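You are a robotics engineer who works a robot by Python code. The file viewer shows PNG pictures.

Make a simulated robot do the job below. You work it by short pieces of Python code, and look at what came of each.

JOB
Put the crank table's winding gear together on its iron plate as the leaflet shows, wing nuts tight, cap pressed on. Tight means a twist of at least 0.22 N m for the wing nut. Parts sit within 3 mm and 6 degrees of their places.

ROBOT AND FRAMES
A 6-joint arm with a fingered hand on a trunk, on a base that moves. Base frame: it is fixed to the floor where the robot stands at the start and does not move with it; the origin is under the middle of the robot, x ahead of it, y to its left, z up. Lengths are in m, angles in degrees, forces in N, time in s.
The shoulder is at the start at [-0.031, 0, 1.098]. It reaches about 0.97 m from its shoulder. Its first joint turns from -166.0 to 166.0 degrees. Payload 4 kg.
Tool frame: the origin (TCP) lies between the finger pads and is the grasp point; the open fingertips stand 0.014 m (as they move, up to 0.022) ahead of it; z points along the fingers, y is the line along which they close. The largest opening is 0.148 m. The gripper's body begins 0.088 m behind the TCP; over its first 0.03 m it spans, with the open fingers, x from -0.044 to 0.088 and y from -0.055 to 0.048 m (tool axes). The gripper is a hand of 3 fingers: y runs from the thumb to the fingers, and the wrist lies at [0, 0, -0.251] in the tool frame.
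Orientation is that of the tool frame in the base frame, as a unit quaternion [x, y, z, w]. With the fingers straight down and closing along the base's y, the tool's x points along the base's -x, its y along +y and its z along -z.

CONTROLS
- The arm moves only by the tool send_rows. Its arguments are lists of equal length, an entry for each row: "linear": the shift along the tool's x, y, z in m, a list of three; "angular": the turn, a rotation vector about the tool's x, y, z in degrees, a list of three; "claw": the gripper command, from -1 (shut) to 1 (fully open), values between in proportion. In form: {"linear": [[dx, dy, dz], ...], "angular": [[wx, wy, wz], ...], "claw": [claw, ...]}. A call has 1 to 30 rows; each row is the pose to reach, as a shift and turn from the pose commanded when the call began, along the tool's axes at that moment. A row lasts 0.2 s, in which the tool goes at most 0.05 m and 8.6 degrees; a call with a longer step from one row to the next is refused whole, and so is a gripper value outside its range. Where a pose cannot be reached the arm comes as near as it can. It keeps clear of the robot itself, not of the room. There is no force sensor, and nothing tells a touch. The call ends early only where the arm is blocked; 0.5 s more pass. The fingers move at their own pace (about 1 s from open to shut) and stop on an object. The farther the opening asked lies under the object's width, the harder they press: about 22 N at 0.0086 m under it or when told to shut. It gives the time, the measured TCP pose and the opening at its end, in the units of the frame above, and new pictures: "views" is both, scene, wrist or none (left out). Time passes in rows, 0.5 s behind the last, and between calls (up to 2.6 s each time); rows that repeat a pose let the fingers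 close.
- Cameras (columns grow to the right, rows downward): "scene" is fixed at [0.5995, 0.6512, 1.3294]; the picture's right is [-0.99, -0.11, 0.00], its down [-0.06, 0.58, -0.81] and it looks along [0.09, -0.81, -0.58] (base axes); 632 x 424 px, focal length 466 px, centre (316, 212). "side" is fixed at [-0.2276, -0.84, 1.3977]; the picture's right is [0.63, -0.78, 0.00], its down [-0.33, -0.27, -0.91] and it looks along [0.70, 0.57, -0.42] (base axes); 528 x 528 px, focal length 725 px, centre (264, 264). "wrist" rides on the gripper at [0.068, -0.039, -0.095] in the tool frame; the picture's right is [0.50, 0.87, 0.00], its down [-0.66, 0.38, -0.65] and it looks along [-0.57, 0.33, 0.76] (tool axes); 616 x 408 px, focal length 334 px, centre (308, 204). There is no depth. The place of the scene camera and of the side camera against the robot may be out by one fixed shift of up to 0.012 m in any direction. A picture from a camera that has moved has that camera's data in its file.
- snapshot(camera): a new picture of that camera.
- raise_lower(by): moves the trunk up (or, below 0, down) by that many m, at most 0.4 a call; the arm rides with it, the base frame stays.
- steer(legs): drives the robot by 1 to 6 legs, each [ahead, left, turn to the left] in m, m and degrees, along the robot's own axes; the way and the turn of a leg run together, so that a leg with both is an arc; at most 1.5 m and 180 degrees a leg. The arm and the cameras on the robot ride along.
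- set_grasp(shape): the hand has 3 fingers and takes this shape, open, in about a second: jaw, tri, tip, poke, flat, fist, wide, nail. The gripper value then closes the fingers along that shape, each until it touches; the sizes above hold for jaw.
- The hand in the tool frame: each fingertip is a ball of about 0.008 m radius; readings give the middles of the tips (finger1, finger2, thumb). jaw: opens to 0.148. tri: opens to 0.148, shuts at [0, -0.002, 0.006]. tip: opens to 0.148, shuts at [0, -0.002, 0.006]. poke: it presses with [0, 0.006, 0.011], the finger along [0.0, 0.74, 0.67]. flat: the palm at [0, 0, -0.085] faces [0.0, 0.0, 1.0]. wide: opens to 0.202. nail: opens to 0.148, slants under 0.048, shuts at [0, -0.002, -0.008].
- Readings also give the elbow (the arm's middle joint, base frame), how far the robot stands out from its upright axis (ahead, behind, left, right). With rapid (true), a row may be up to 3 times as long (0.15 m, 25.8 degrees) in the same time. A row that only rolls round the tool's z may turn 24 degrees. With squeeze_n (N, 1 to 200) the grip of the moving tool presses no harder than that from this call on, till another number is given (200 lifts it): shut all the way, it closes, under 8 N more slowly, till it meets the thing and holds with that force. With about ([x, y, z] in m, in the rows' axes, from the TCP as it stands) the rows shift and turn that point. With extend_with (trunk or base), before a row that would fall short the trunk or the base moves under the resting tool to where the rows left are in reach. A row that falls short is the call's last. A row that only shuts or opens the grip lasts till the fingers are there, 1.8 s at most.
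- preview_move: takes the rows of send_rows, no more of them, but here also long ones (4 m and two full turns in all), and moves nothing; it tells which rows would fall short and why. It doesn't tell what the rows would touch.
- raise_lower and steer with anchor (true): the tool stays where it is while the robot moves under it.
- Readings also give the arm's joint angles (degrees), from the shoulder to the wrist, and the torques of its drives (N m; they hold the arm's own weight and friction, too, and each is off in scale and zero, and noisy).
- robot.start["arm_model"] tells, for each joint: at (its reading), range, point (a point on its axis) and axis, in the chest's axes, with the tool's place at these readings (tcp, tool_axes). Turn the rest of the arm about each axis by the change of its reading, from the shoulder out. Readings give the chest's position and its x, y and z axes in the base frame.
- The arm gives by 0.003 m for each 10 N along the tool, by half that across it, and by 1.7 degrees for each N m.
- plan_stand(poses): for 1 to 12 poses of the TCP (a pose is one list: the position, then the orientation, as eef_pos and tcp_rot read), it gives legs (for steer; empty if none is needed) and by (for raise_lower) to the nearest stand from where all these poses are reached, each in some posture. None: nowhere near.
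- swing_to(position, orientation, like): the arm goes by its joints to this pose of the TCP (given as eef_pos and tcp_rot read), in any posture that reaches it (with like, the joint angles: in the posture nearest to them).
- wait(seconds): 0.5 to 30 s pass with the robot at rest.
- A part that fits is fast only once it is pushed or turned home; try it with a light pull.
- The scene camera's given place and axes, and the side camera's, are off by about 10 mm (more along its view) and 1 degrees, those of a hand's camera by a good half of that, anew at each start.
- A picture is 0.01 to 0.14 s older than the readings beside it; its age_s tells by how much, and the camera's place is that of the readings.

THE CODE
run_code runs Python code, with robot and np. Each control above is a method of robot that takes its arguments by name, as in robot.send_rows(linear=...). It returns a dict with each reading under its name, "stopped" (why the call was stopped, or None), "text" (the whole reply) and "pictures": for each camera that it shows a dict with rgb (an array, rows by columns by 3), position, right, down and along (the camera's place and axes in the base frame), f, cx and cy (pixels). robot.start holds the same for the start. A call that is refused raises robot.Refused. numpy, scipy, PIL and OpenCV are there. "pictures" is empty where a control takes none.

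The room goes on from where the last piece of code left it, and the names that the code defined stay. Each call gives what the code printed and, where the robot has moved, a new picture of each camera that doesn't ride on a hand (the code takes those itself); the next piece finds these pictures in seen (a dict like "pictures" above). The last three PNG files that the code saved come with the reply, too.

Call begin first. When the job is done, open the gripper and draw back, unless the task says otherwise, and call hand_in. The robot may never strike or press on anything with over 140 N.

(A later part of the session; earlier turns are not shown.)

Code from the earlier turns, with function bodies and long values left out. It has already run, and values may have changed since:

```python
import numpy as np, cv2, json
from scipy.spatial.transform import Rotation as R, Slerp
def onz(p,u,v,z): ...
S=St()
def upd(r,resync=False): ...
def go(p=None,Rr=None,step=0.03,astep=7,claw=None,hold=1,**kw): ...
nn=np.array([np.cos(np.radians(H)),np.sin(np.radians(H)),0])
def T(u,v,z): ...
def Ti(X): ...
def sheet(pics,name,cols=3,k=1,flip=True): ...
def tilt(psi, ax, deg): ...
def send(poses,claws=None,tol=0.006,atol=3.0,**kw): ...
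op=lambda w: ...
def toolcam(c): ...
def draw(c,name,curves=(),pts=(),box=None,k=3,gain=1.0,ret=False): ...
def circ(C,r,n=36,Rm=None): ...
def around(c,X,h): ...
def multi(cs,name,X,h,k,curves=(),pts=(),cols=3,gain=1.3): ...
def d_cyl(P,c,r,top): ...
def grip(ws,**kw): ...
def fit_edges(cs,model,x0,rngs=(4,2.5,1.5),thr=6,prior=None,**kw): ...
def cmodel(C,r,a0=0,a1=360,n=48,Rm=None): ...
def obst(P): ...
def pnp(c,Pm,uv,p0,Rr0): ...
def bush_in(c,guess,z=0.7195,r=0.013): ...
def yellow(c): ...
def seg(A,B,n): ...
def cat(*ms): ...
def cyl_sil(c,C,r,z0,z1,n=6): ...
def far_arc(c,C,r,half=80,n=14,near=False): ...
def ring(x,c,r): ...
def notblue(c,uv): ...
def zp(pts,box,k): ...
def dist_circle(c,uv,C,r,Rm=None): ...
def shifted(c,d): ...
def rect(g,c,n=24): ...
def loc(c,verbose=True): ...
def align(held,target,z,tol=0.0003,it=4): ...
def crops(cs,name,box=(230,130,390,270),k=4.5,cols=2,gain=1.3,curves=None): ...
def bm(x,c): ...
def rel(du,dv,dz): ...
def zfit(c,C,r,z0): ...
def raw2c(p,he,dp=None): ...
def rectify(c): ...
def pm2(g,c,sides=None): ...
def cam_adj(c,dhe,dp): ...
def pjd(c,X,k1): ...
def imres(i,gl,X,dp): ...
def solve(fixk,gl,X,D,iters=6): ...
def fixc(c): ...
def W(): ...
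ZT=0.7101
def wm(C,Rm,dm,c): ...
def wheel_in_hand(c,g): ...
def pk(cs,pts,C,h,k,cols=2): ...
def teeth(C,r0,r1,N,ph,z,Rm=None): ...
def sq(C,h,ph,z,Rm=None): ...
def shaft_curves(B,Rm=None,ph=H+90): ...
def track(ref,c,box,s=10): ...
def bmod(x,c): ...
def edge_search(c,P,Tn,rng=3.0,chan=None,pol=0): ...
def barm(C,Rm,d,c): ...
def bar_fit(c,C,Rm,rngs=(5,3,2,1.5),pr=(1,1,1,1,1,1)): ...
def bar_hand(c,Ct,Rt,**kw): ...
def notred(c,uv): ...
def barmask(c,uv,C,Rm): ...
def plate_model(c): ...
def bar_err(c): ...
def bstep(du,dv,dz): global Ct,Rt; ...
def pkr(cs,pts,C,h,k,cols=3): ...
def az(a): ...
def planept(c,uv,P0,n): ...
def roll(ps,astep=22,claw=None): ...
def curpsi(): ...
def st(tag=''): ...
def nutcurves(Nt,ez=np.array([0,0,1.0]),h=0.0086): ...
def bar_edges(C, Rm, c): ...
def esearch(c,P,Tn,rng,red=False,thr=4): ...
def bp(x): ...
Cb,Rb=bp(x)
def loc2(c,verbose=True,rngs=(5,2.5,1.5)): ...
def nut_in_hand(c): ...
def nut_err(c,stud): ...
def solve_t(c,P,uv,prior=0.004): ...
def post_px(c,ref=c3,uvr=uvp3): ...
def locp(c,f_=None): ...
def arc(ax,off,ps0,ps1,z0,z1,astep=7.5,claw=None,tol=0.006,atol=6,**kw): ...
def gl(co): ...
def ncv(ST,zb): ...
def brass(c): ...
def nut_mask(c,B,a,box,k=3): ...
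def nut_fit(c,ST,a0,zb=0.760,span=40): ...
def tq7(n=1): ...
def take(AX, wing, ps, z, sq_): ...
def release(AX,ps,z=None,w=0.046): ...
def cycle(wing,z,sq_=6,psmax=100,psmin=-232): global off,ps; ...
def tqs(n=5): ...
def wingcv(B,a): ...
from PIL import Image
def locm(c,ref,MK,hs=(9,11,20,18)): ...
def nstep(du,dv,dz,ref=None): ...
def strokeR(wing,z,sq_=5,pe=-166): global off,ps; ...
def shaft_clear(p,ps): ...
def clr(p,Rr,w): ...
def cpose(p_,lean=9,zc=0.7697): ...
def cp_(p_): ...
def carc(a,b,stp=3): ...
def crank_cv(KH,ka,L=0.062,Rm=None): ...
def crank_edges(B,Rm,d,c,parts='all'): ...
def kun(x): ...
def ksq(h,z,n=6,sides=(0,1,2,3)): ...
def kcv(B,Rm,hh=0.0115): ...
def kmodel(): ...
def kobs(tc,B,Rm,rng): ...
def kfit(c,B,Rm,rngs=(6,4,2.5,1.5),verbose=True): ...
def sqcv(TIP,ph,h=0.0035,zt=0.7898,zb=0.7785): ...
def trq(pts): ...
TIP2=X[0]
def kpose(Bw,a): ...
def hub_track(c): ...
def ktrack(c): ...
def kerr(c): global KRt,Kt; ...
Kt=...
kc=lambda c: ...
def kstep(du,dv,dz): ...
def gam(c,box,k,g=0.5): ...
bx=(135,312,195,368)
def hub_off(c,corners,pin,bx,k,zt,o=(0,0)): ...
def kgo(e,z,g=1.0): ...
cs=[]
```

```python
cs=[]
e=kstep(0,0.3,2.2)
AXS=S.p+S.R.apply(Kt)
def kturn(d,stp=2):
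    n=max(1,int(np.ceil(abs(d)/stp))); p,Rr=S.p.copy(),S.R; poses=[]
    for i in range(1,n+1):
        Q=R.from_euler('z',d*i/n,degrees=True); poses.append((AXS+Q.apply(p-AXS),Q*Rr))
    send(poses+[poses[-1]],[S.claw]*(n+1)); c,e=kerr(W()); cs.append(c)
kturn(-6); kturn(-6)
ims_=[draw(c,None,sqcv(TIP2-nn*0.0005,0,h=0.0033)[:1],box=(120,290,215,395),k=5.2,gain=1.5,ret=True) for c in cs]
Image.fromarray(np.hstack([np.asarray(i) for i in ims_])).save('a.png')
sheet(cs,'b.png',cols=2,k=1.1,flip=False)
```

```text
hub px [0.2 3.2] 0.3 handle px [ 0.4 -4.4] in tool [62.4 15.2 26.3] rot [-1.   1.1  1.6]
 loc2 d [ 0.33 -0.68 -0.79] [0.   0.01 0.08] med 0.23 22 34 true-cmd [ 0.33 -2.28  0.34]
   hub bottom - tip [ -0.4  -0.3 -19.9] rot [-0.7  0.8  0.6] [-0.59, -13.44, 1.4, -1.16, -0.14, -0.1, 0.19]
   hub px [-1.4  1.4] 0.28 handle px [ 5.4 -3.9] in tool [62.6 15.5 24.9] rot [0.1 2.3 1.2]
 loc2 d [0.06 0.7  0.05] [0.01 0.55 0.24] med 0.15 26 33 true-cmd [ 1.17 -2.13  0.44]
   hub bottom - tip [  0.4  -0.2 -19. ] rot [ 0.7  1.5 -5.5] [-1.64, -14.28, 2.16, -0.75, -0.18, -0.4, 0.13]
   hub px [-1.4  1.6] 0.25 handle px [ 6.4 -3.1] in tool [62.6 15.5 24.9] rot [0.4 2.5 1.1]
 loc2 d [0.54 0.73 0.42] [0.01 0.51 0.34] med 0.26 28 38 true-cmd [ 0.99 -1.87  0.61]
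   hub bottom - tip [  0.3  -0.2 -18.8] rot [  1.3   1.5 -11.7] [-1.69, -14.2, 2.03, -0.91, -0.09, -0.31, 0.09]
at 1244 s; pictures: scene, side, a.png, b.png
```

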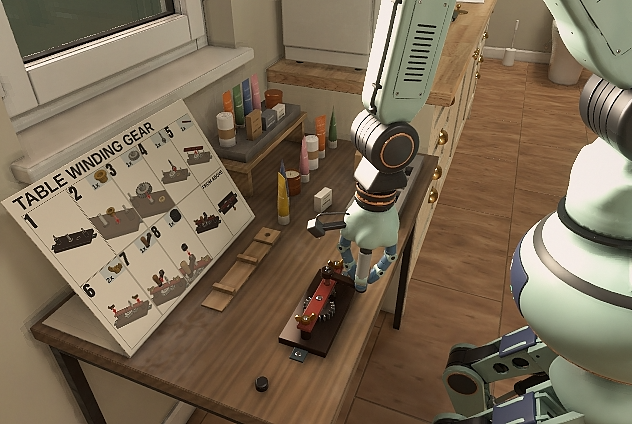

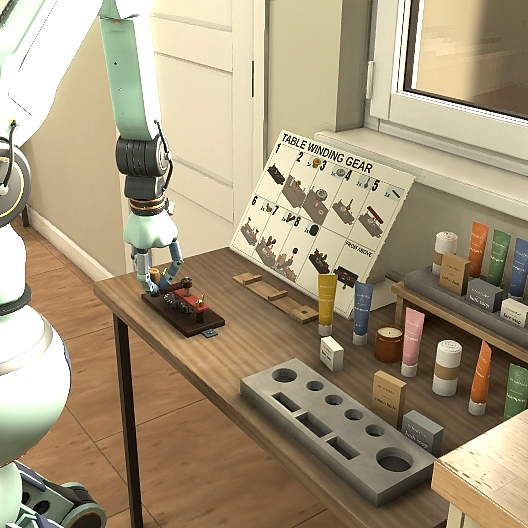

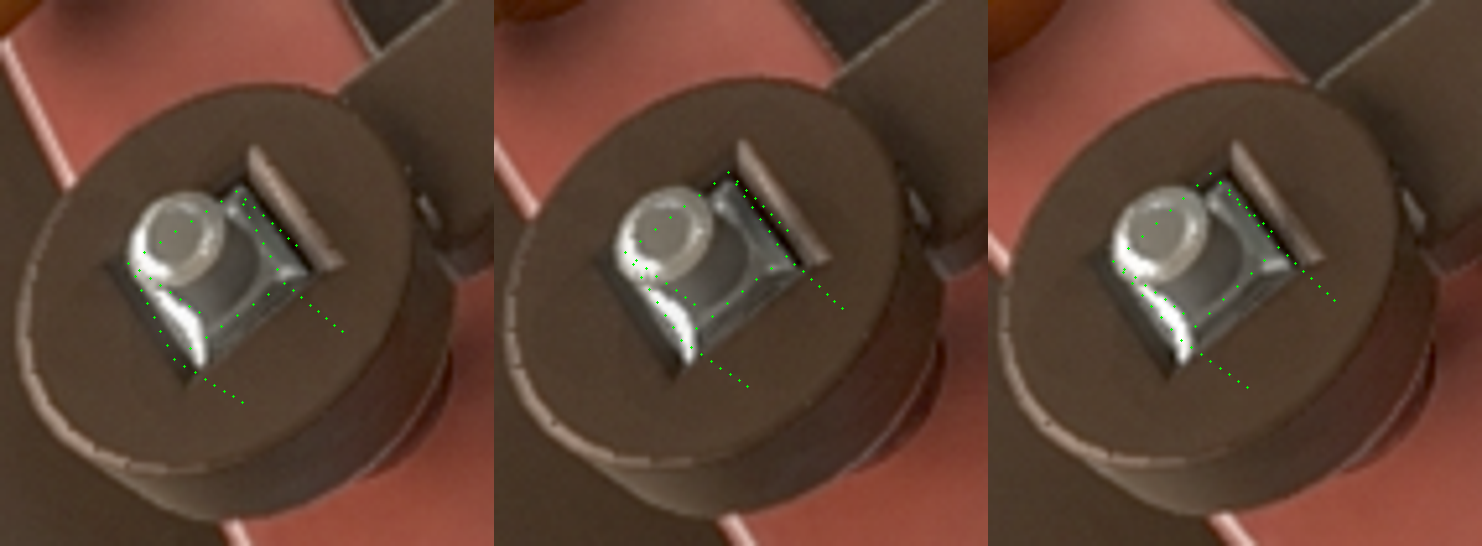

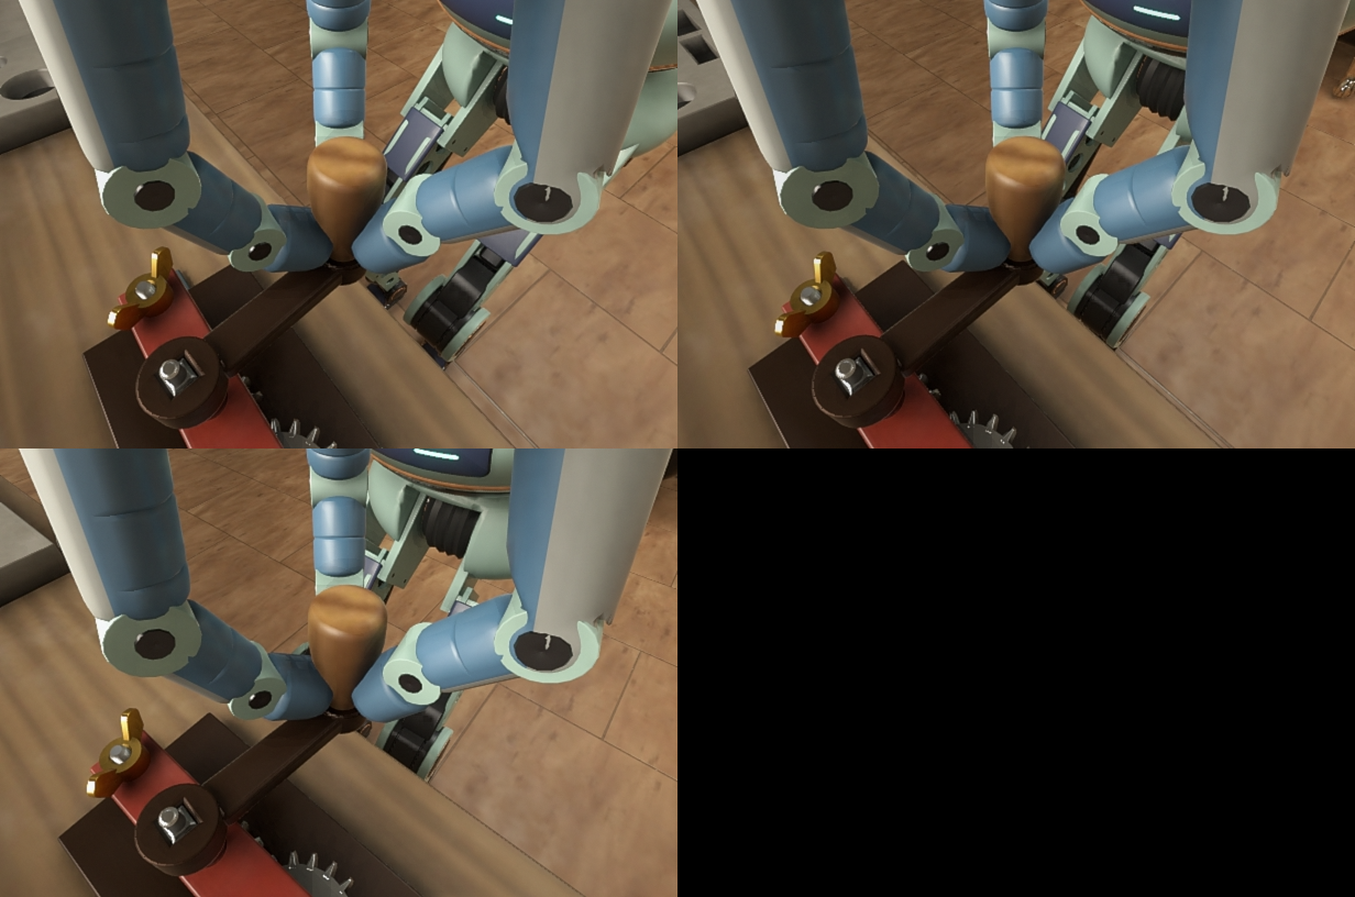

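```python
cs=[]
kturn(7.4)
grip([0.02,0.023,0.026,0.03,0.036,0.045,0.045],squeeze_n=18)
upd(robot.wait(seconds=1)); c=loc2(W()); cs.append(c)
go(S.p+[0,0,0.065],S.R,step=0.012)
c=loc2(W()); cs.append(c)
sheet(cs,'a.png',cols=2,k=1.2,flip=False)
```

```text
hub px [-0.8  2.1] 0.28 handle px [ 5.7 -3.2] in tool [62.6 15.3 25.2] rot [0.2 2.3 1.2]
 loc2 d [-0.05 -0.1   0.45] [-0.    0.01  0.23] med 0.13 18 33 true-cmd [ 0.32 -1.21  0.77]
   hub bottom - tip [ -0.2   0.7 -18.1] rot [ 0.8  2.1 -4.2] [-1.36, -14.5, 2.0, -1.27, -0.09, -0.27, 0.1]
 loc2 d [ 1.65 -1.73  0.33] [0.   0.38 0.2 ] med 0.21 21 31 true-cmd [ 0.72 -2.26 -0.69]
 loc2 d [0.65 1.13 0.29] [0.   0.01 0.01] med 0.21 16 39 true-cmd [-0.65 -0.45  2.03]
at 1250 s; pictures: scene, side, a.png
```

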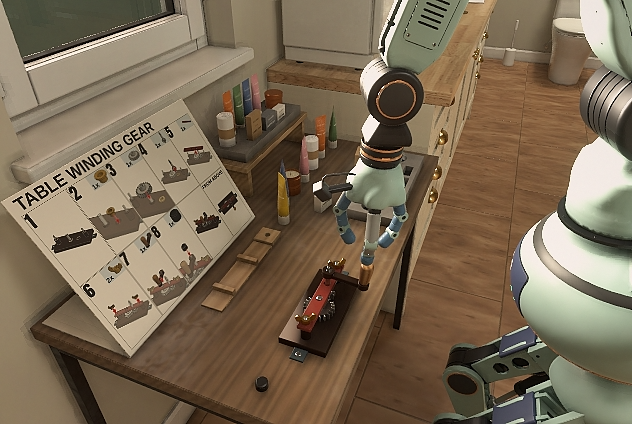

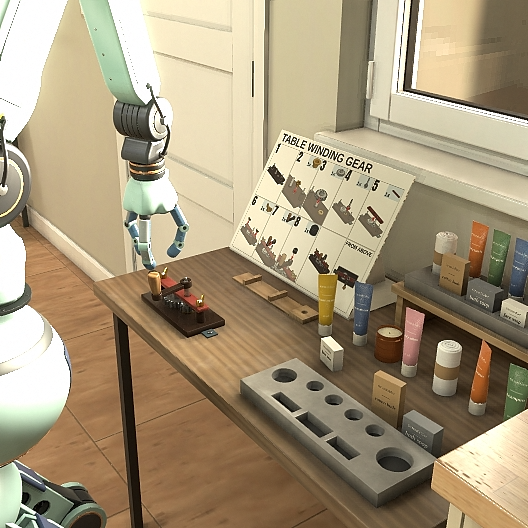

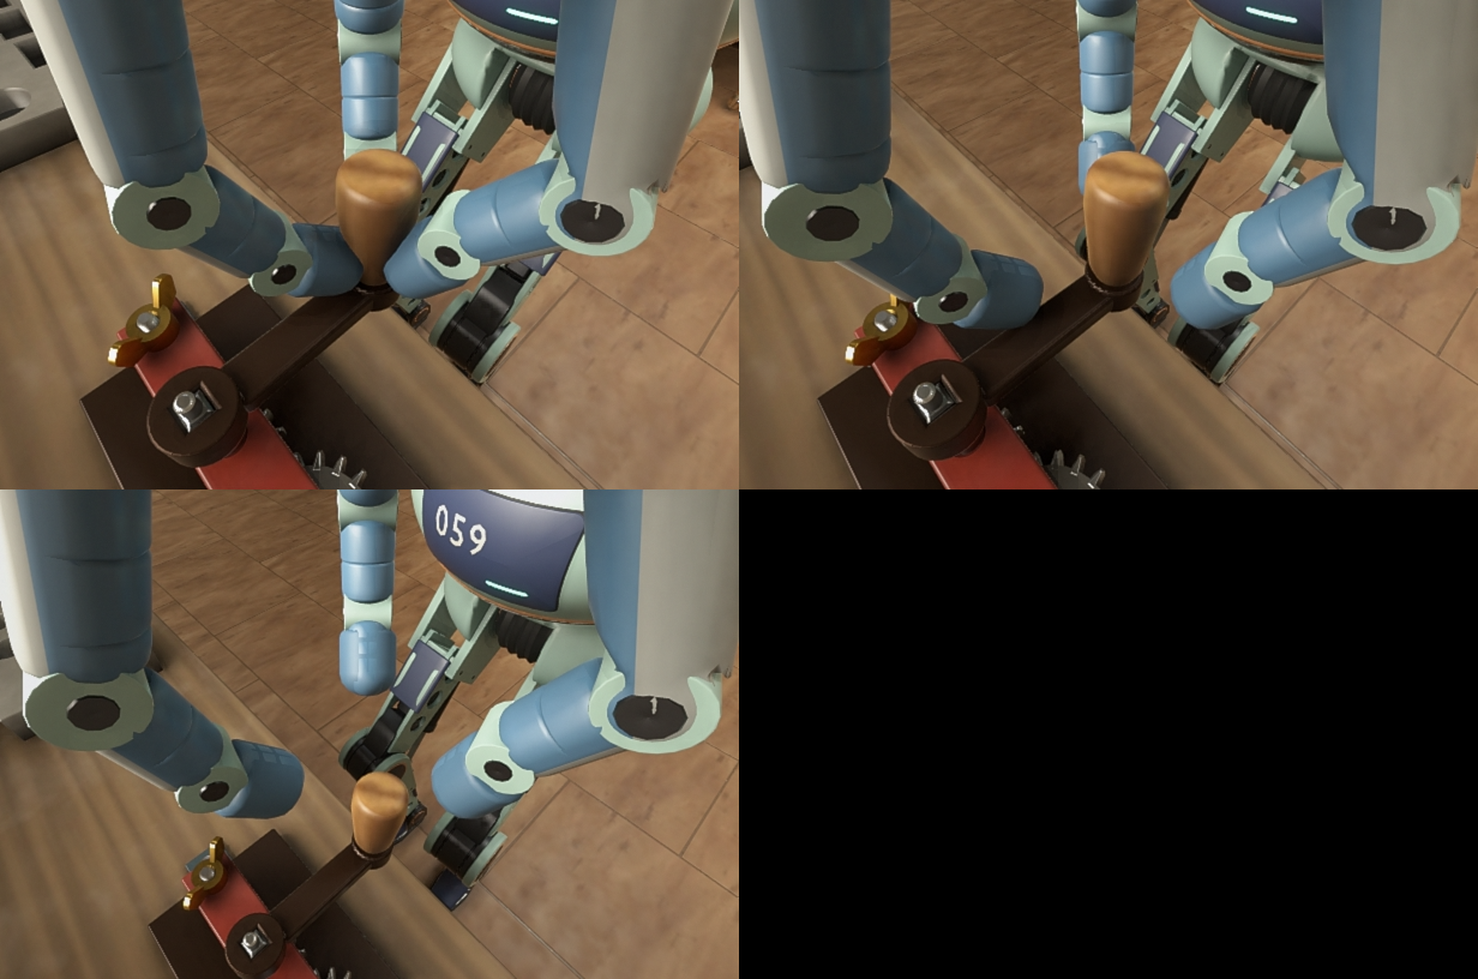

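```python
go(T(0.60,0.22,0.89),-170,claw=op(0.09))
go(T(0.60,0.29,0.89),-135.5); ps=-135.5
cv_=[]
go(T(0.595,0.28,0.845),tilt(-135.5,'p',-20)); cv_.append(loc2(W()))
go(T(0.595,0.285,0.825),tilt(-135.5,'p',-36)); cv_.append(loc2(W()))
def kworld(a=180,tx=0,ty=0,B=None):
    return (np.r_[TIP2[:2],0.778] if B is None else B),R.from_matrix(np.c_[az(a),az(a+90),[0,0,1]])*R.from_rotvec(np.radians([tx,ty,0]))
def kcv2(B,Rm):
    a=np.radians(np.arange(0,360,8)); ci=lambda r,z,x=0:np.c_[x+r*np.cos(a),r*np.sin(a),np.full(len(a),z)]
    arm=np.vstack([np.c_[np.linspace(0.011,0.055,20),np.full(20,s*0.006),np.full(20,z)] for s in (1,-1) for z in (0,)])
    return [B+Rm.apply(P) for P in (np.vstack([ci(0.011,0.0118),ci(0.011,0.0003)]),arm,np.vstack([ci(0.0093,0.0003,0.0637),ci(0.011,0.046,0.0637),ci(0.0098,0.0505,0.0637)]))]
multi(cv_,'a.png',T(0.59,0.216,0.797),105,3.5,curves=kcv2(*kworld()),cols=2,gain=1.4)
```

```text
loc2 d [ 0.73  0.51 -0.04] [0.   0.47 0.02] med 0.26 57 83 true-cmd [ 0.53 -1.77 -0.49]
 loc2 d [ 0.06 -0.21  0.34] [0.02 0.   0.  ] med 0.26 50 94 true-cmd [-0.81 -0.71  0.99]
at 1255 s; pictures: scene, side, a.png
```

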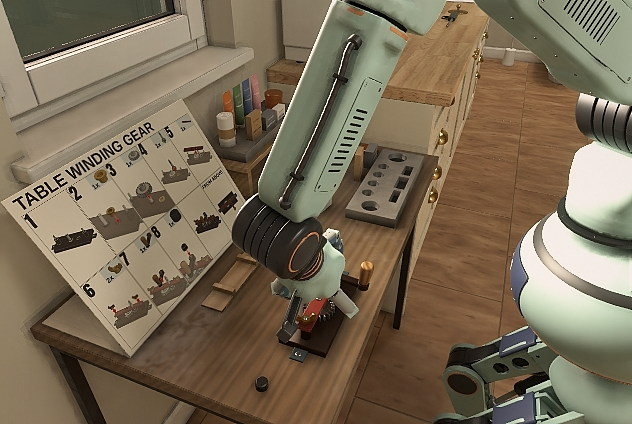

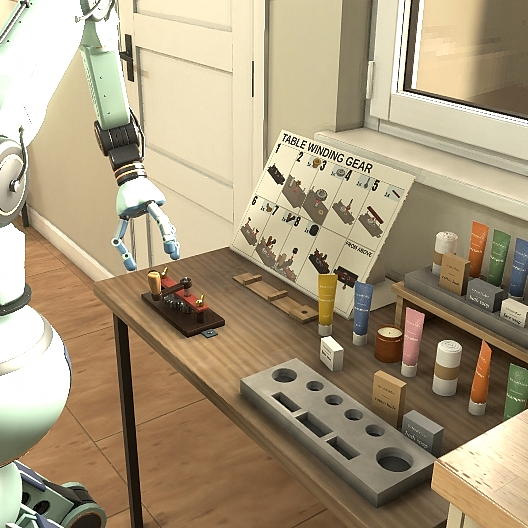

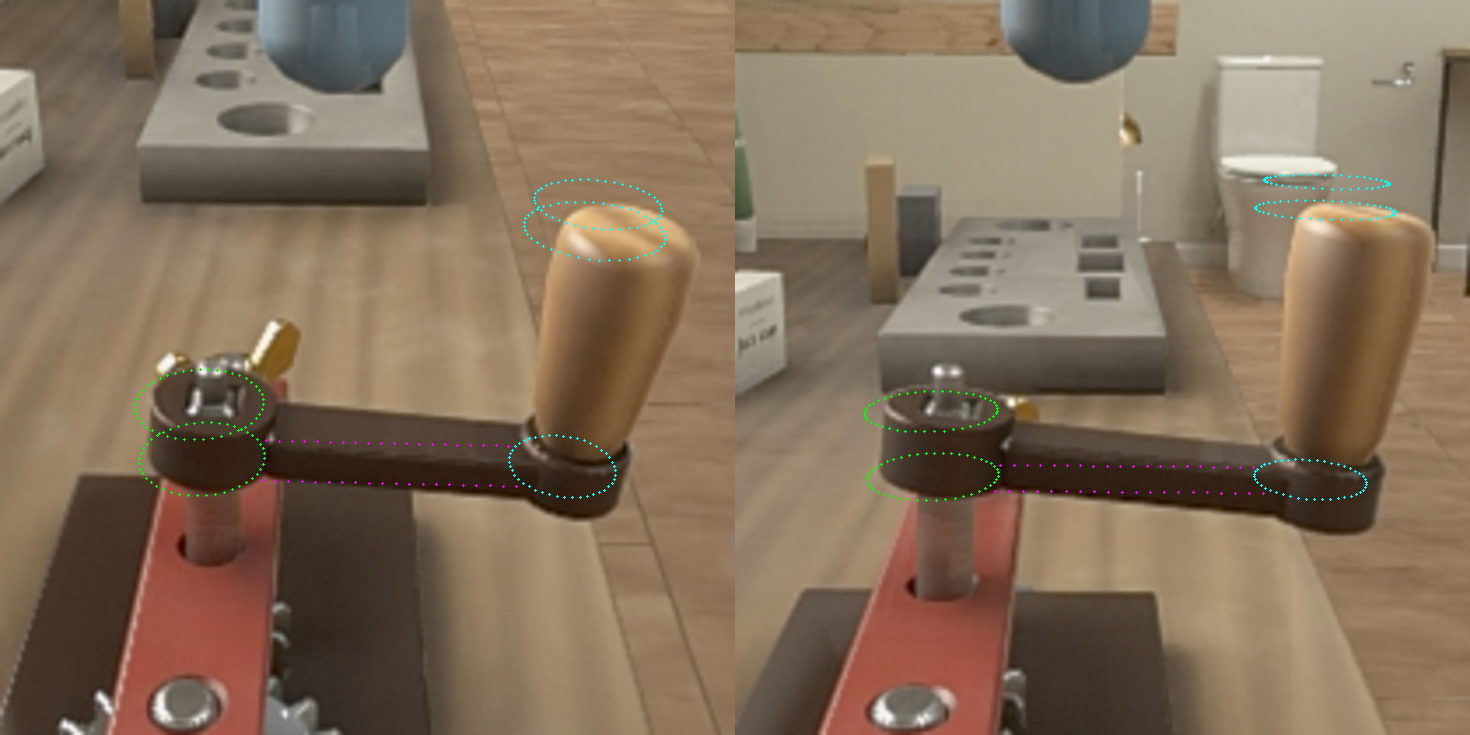

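```python
go(T(0.61,0.33,0.87),-135.5)
go(T(0.643,0.418,0.87),-135.5)
upd(robot.set_grasp(shape='nail')); S.claw=1
grip([0.04,0.04,0.04],squeeze_n=8)
go(T(0.643,0.418,0.75),-135.5,step=0.025)
cc_=[]
for ps in (-45.5,-105.5,-225.5,-165.5):
    roll(ps); cc_.append(W())
CP=T(0.643,0.418,0.716)
multi(cc_,'a.png',CP,52,7,cols=2,gain=2.0)
```

```text
at 1269 s; pictures: scene, side, a.png
```

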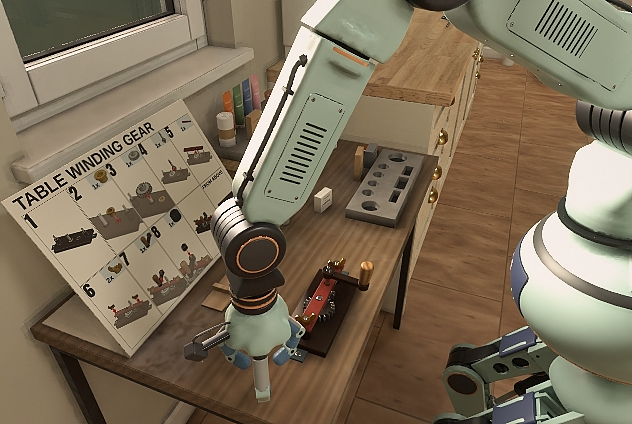

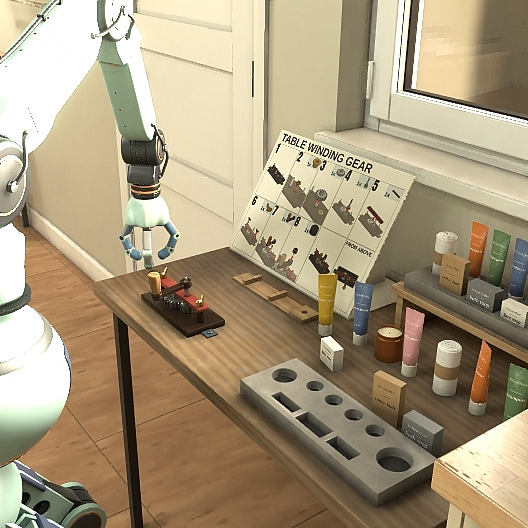

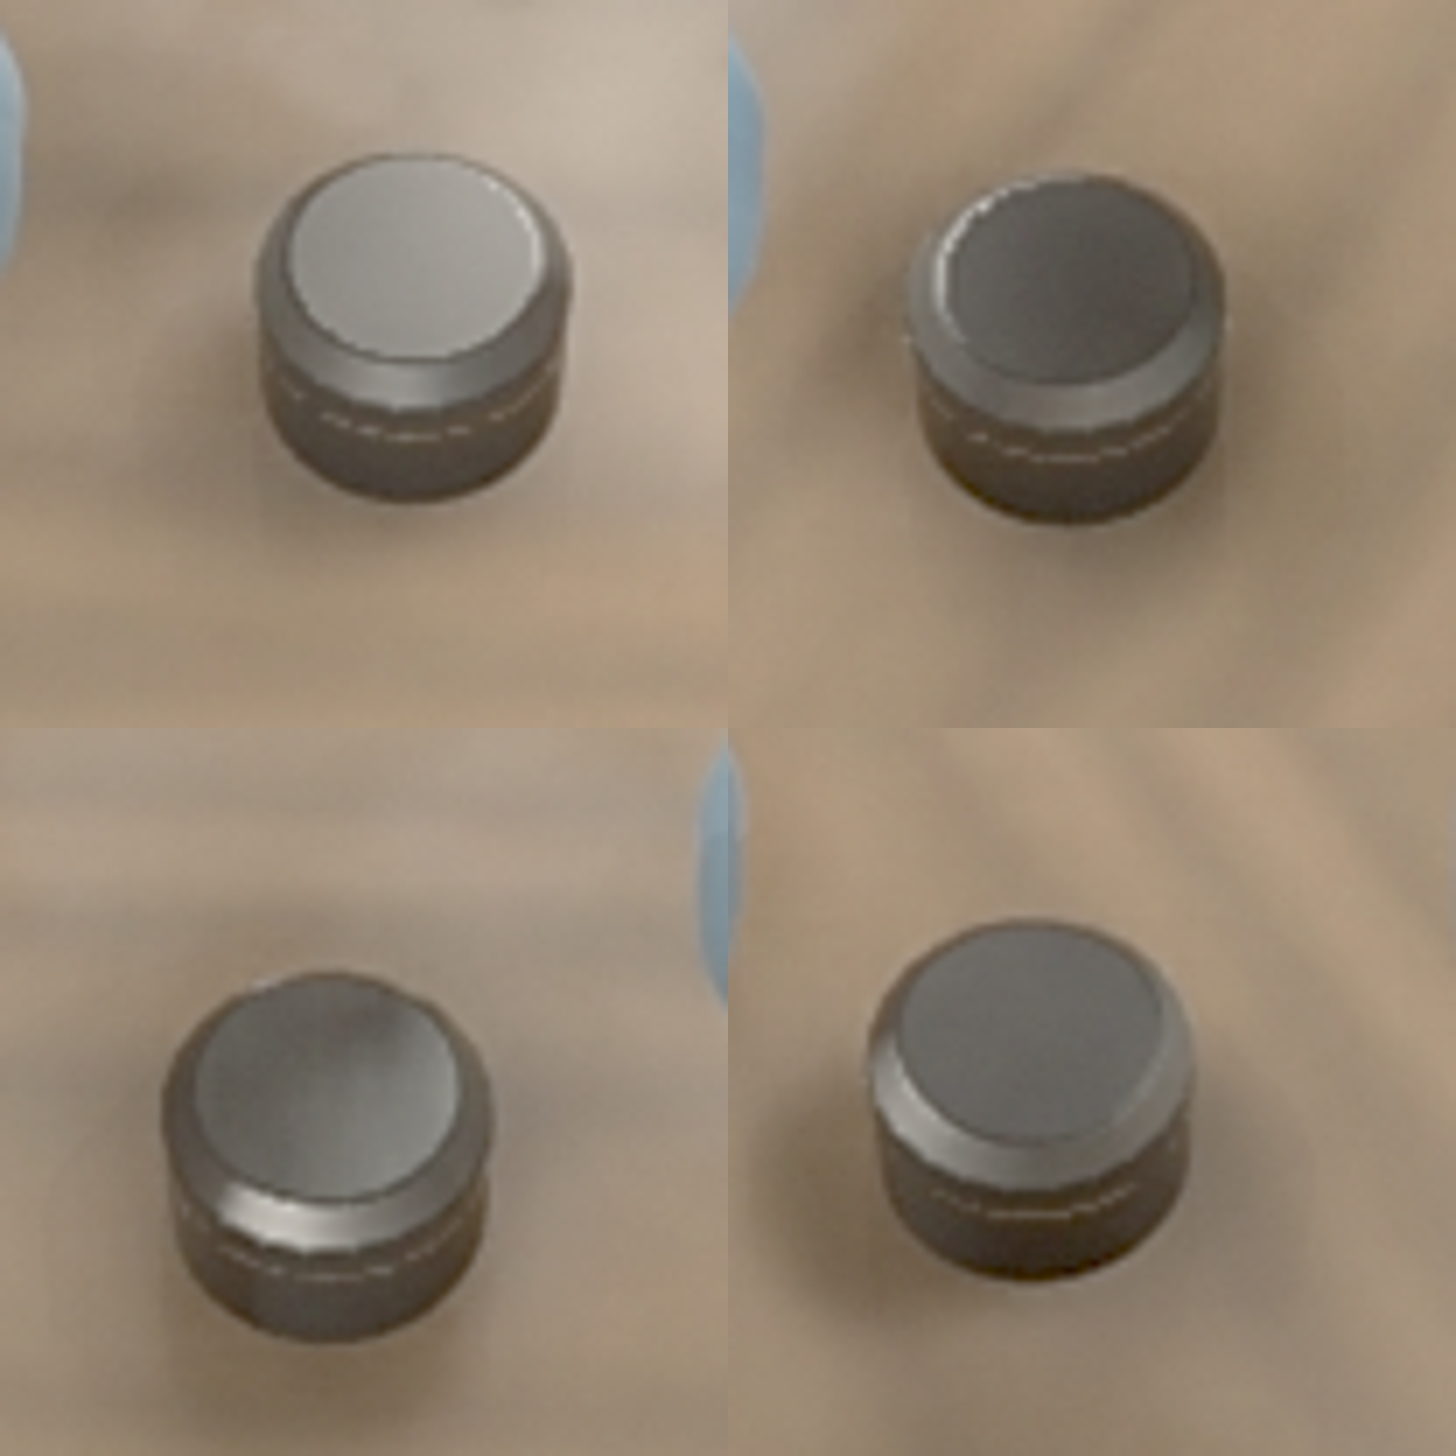

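```python
X=pk(cc_,[(414,258),(1067,281),(326,1086),(1031,1030)],CP,52,7,cols=2); CT=X[0]; print(Ti(CT),X[1])
def capcv(B,h=0.0125,r=0.010,rt=0.008,ch=0.002,Rm=None):
    Rm=Rm or R.identity(); a=np.radians(np.arange(0,360,8)); ci=lambda r,z:B+Rm.apply(np.c_[r*np.cos(a),r*np.sin(a),np.full(len(a),z)])
    return [ci(rt,h),ci(r,h-ch),ci(r,0)]
CB=np.r_[CT[:2],ZT]
multi(cc_,'a.png',CB+[0,0,0.006],36,5,cols=4,gain=2.0,curves=capcv(CB,CT[2]-ZT))
go(np.r_[S.p[:2],0.86],ps)
grip([0.022,0.022])
TIP3=TIP2-nn*0.002
go(np.r_[TIP3[:2],0.86],ps)
cd=[]
for z in (0.815,0.802):
    go(np.r_[TIP3[:2],z],ps,step=0.01,hold=2); cd.append(loc2(W()))
crops(cd,'b.png',box=(198,110,418,330),k=3.3,cols=2,gain=1.4,curves=lambda c:[circ(TIP3,0.0016),bar_edges(Cb,Rb,c)[0]])
```

```text
[0.6465 0.4157 0.7223] [array([-0.4,  1.4]), array([ 0.1, -2.3]), array([ 0.5, -0.1]), array([0.1, 1.1])]
 loc2 d [-0.17 -1.39 -4.31] [-0.01  0.51 -0.02] med 0.27 31 53 true-cmd [-0.49 -3.23 -3.19]
 loc2 d [-1.14 -1.8  -1.88] [-0.01  0.03  0.01] med 0.39 32 53 true-cmd [-0.53 -2.39 -1.26]
at 1276 s; pictures: scene, side, a.png, b.png
```

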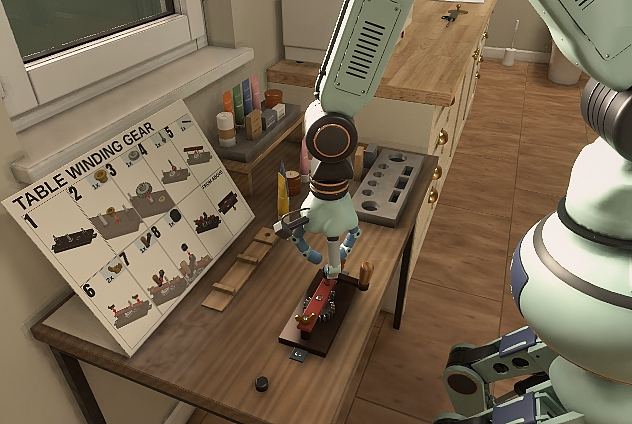

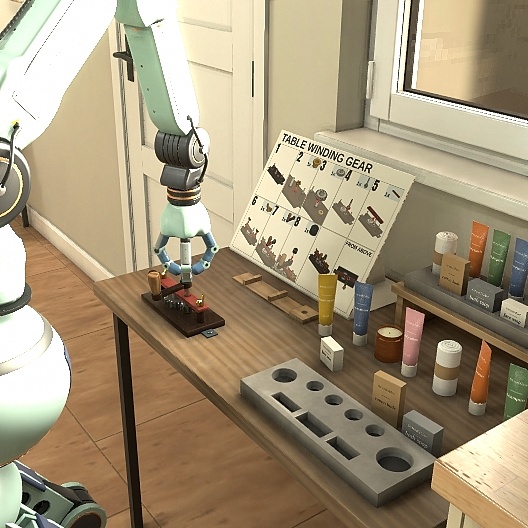

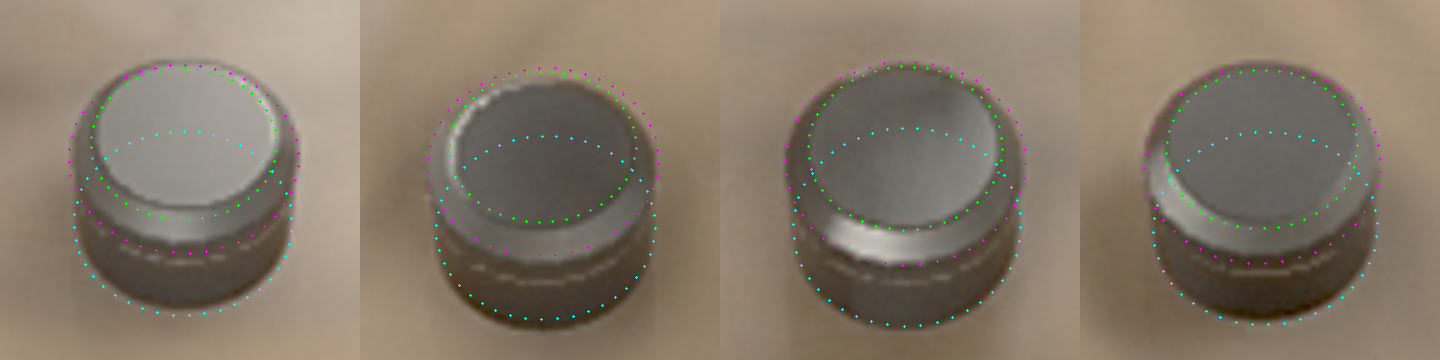

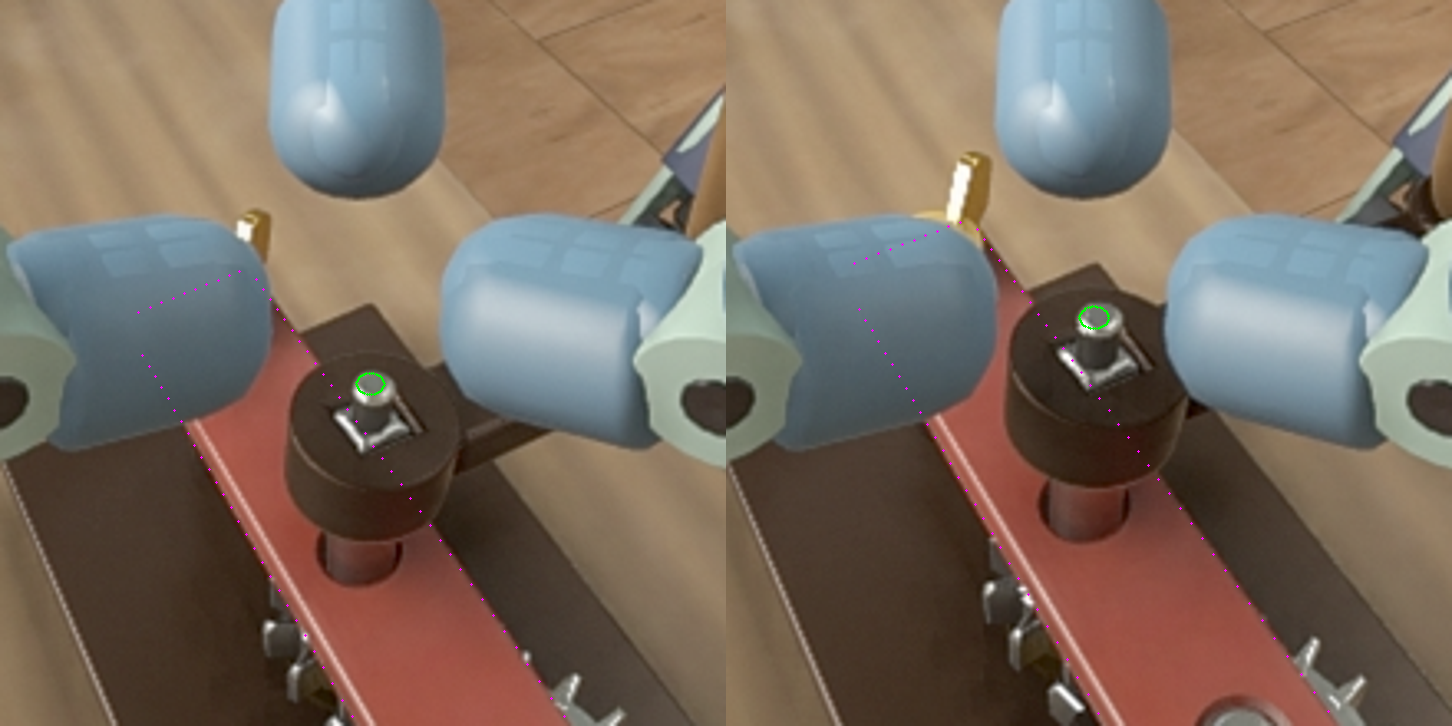

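```python
bxp=(198,110,418,330)
cd=[]; 
go(np.r_[TIP3[:2],0.83],ps,step=0.01)
cr=[]
for p_ in (-45.5,74.5,-105.5):
    roll(p_); cr.append(W())
roll(-165.5); ps=-165.5; cr.append(W())
for z in (0.815,0.802):
    go(np.r_[TIP3[:2],z],ps,step=0.01,hold=2); c=W(); cd.append(c); print(np.round((Ti(c['tp'])-Ti(S.p))*1e3,1),np.round((Ti(np.array(S.last['eef_pos']))-Ti(S.p))*1e3,1))
multi(cr+cd,'a.png',TIP3-[0,0,0.006],40,6,cols=3,gain=1.4,curves=[circ(TIP3,0.0016)])
```

```text
[-1.2 -2.5  0.1] [-0.5 -2.3  1.1]
[-1.  -0.5 -0.1] [-1.3 -2.  -0.7]
at 1286 s; pictures: scene, side, a.png
```

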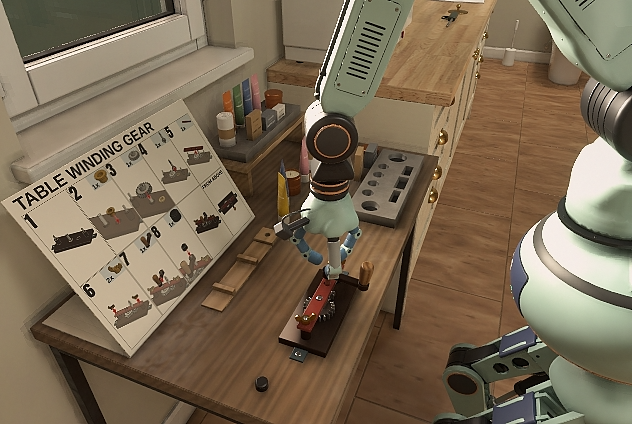

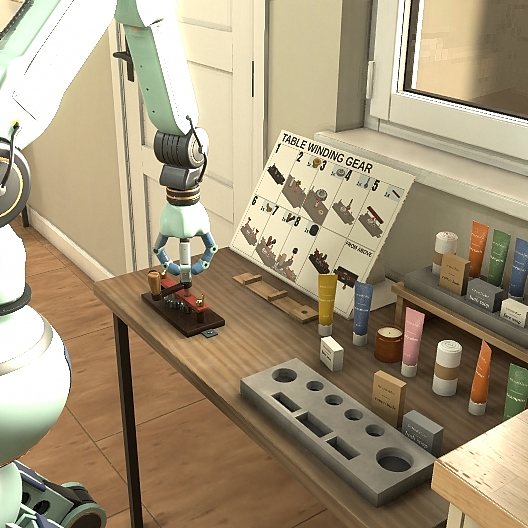

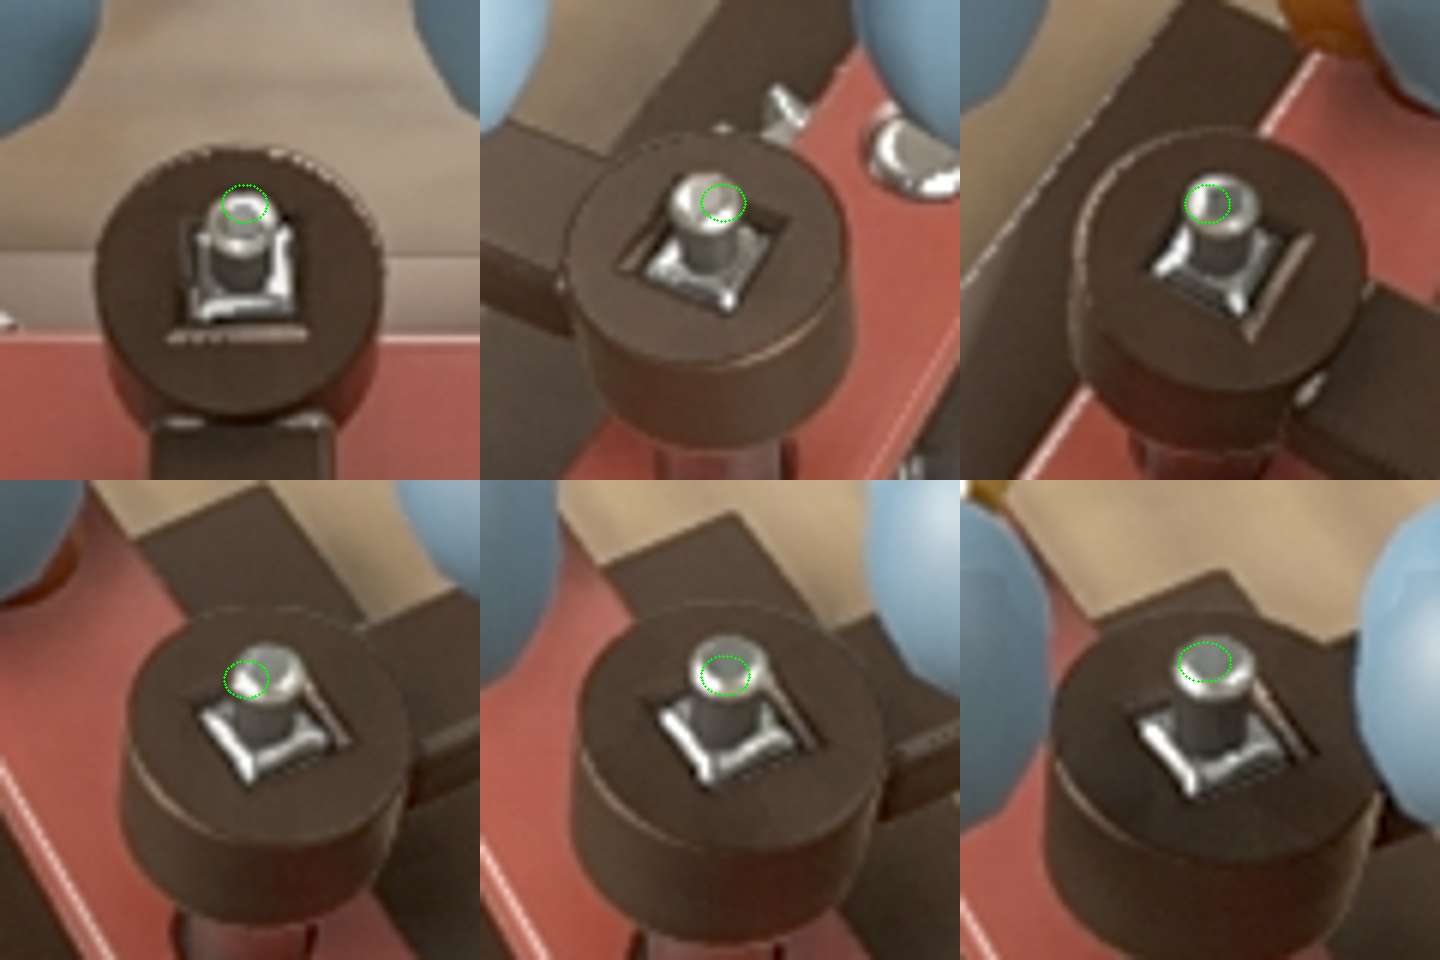

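```python
X=pk(cr+cd,[(243,213),(706,195),(1222,197),(270,664),(729,660),(1213,660)],TIP3-[0,0,0.006],40,6,cols=3); TIP4=X[0]; print(Ti(TIP4),X[1])
# make the two rehearsal pictures agree with the triangulated tip and the commanded height
cdm=[]
for c,px in zip(cd,((729-480,660-480),(1213-960,660-480))):
    uv=zp([px],around(c,TIP3-[0,0,0.006],40),6)[0]
    dz=(c['cp'][2]+0.0003)-c['tp'][2]; c_=shifted(c,np.r_[0,0,dz,0,0,0])
    d=TIP4-onz(c_,uv[0],uv[1],TIP4[2]); c_=shifted(c,np.r_[d[:2],dz,0,0,0]); cdm.append(c_)
    print('true-cmd',np.round((Ti(c_['tp'])-Ti(c['cp']))*1e3,1))
go(np.r_[S.p[:2],0.86],ps)
go(np.r_[CT[:2],0.86],ps,claw=op(0.034))
go(np.r_[CT[:2],0.73],ps,step=0.025)
c=W(); e=c['tp']-S.p; print(e*1e3)
go(np.r_[(CT-e)[:2],0.716],ps,step=0.005); st()
c0_=W()
crops([c,c0_],'a.png',box=(228,110,388,260),k=4.5,cols=2,gain=1.6,curves=lambda c:capcv(CB,0.0122,0.0098,0.0077))
```

```text
[0.6162 0.2161 0.7976] [array([ 0.7, -0.2]), array([ 0.5, -0. ]), array([-0.1,  1.2]), array([-2.1,  0.6]), array([1.4, 0.4]), array([ 0.8, -2. ])]
true-cmd [-1.5 -1.9  0.3]
true-cmd [-1.6 -0.8  0.3]
[-3.1034 -0.295  -0.3824]
 cmd [0.6494 0.4168 0.716 ] eef [0.6474 0.4153 0.7147] op 0.0329 r [24.6 25.3 24.9] z [-7.9 -8.  -7.5] tq [-2.62, -21.16, 1.98, -2.99, -0.18, -0.13, 0.15]
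at 1291 s; pictures: scene, side, a.png
```

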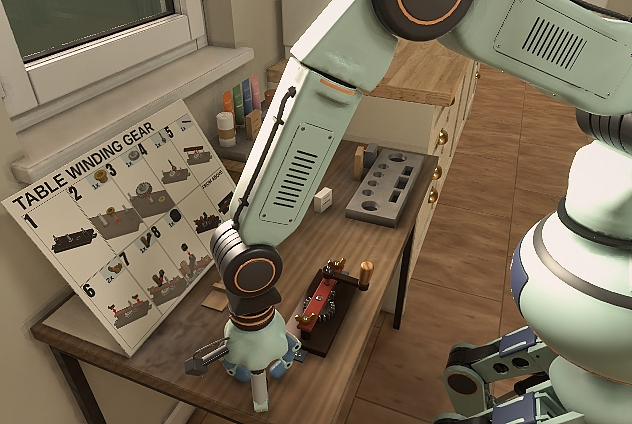

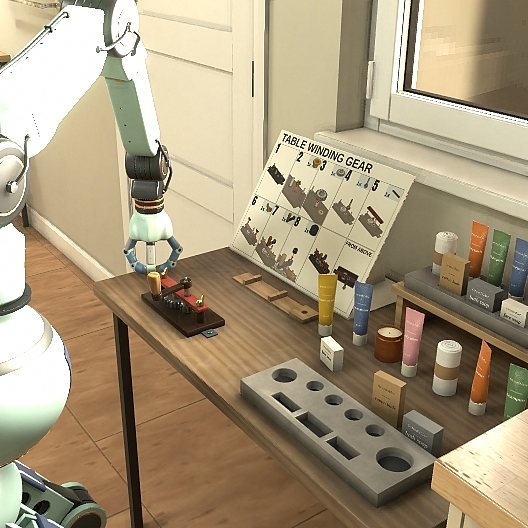

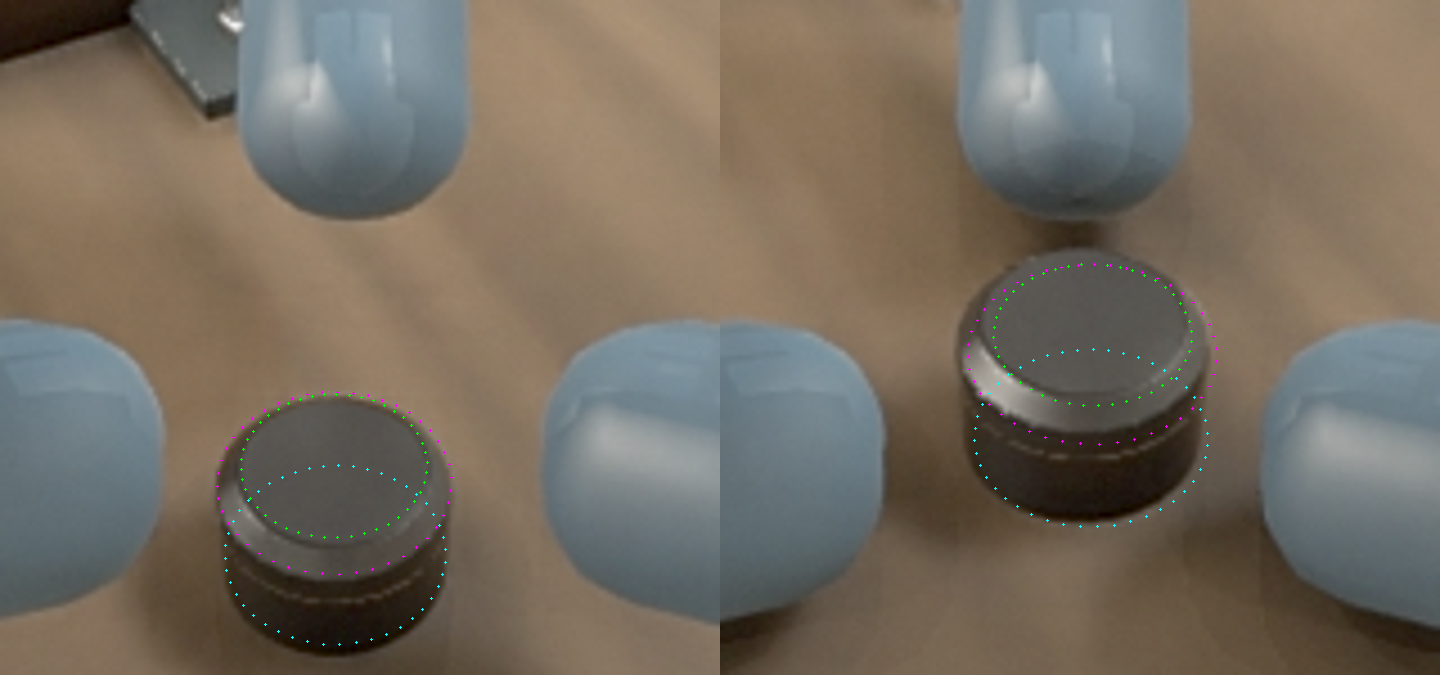

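```python
go(np.r_[S.p[:2],0.7103]-nn*0.0006,ps,step=0.003); st()
cs=[W()]
grip([0.0,0.0],squeeze_n=3); upd(robot.wait(seconds=0.7)); st(); cs.append(W())
go(S.p+[0,0,0.007],S.R,step=0.003); st(); cs.append(W())
upd(robot.wait(seconds=3)); st(); cs.append(W())
print([np.round(Ti(c['tp']),4) for c in cs])
crops(cs,'a.png',box=(258,125,358,225),k=6.5,cols=2,gain=1.7)
```

```text
cmd [0.6488 0.4168 0.7103] eef [0.6483 0.4149 0.7095] op 0.0331 r [24.6 25.3 24.9] z [-7.9 -8.  -7.5] tq [-2.0, -20.42, 1.94, -2.92, -0.14, -0.25, 0.16]
 cmd [0.6488 0.4168 0.7103] eef [0.6479 0.4148 0.7091] op 0.0182 r [16.3 16.5 17.2] z [-9.5 -8.3 -8.8] tq [-1.41, -20.91, 1.79, -3.06, -0.18, -0.16, 0.13]
 cmd [0.6488 0.4168 0.7173] eef [0.6476 0.4158 0.7159] op 0.0181 r [16.3 16.5 17.2] z [-9.5 -8.3 -8.8] tq [-1.98, -20.69, 1.78, -2.83, -0.08, -0.1, 0.15]
 cmd [0.6488 0.4168 0.7173] eef [0.6477 0.4158 0.7158] op 0.0182 r [16.3 16.6 17.2] z [-9.5 -7.9 -8.8] tq [-2.58, -20.59, 1.38, -2.75, -0.07, -0.17, 0.17]
[array([0.6482, 0.4152, 0.7098]), array([0.6478, 0.4151, 0.7095]), array([0.6475, 0.4162, 0.7159]), array([0.6475, 0.4162, 0.7158])]
at 1298 s; pictures: scene, side, a.png
```

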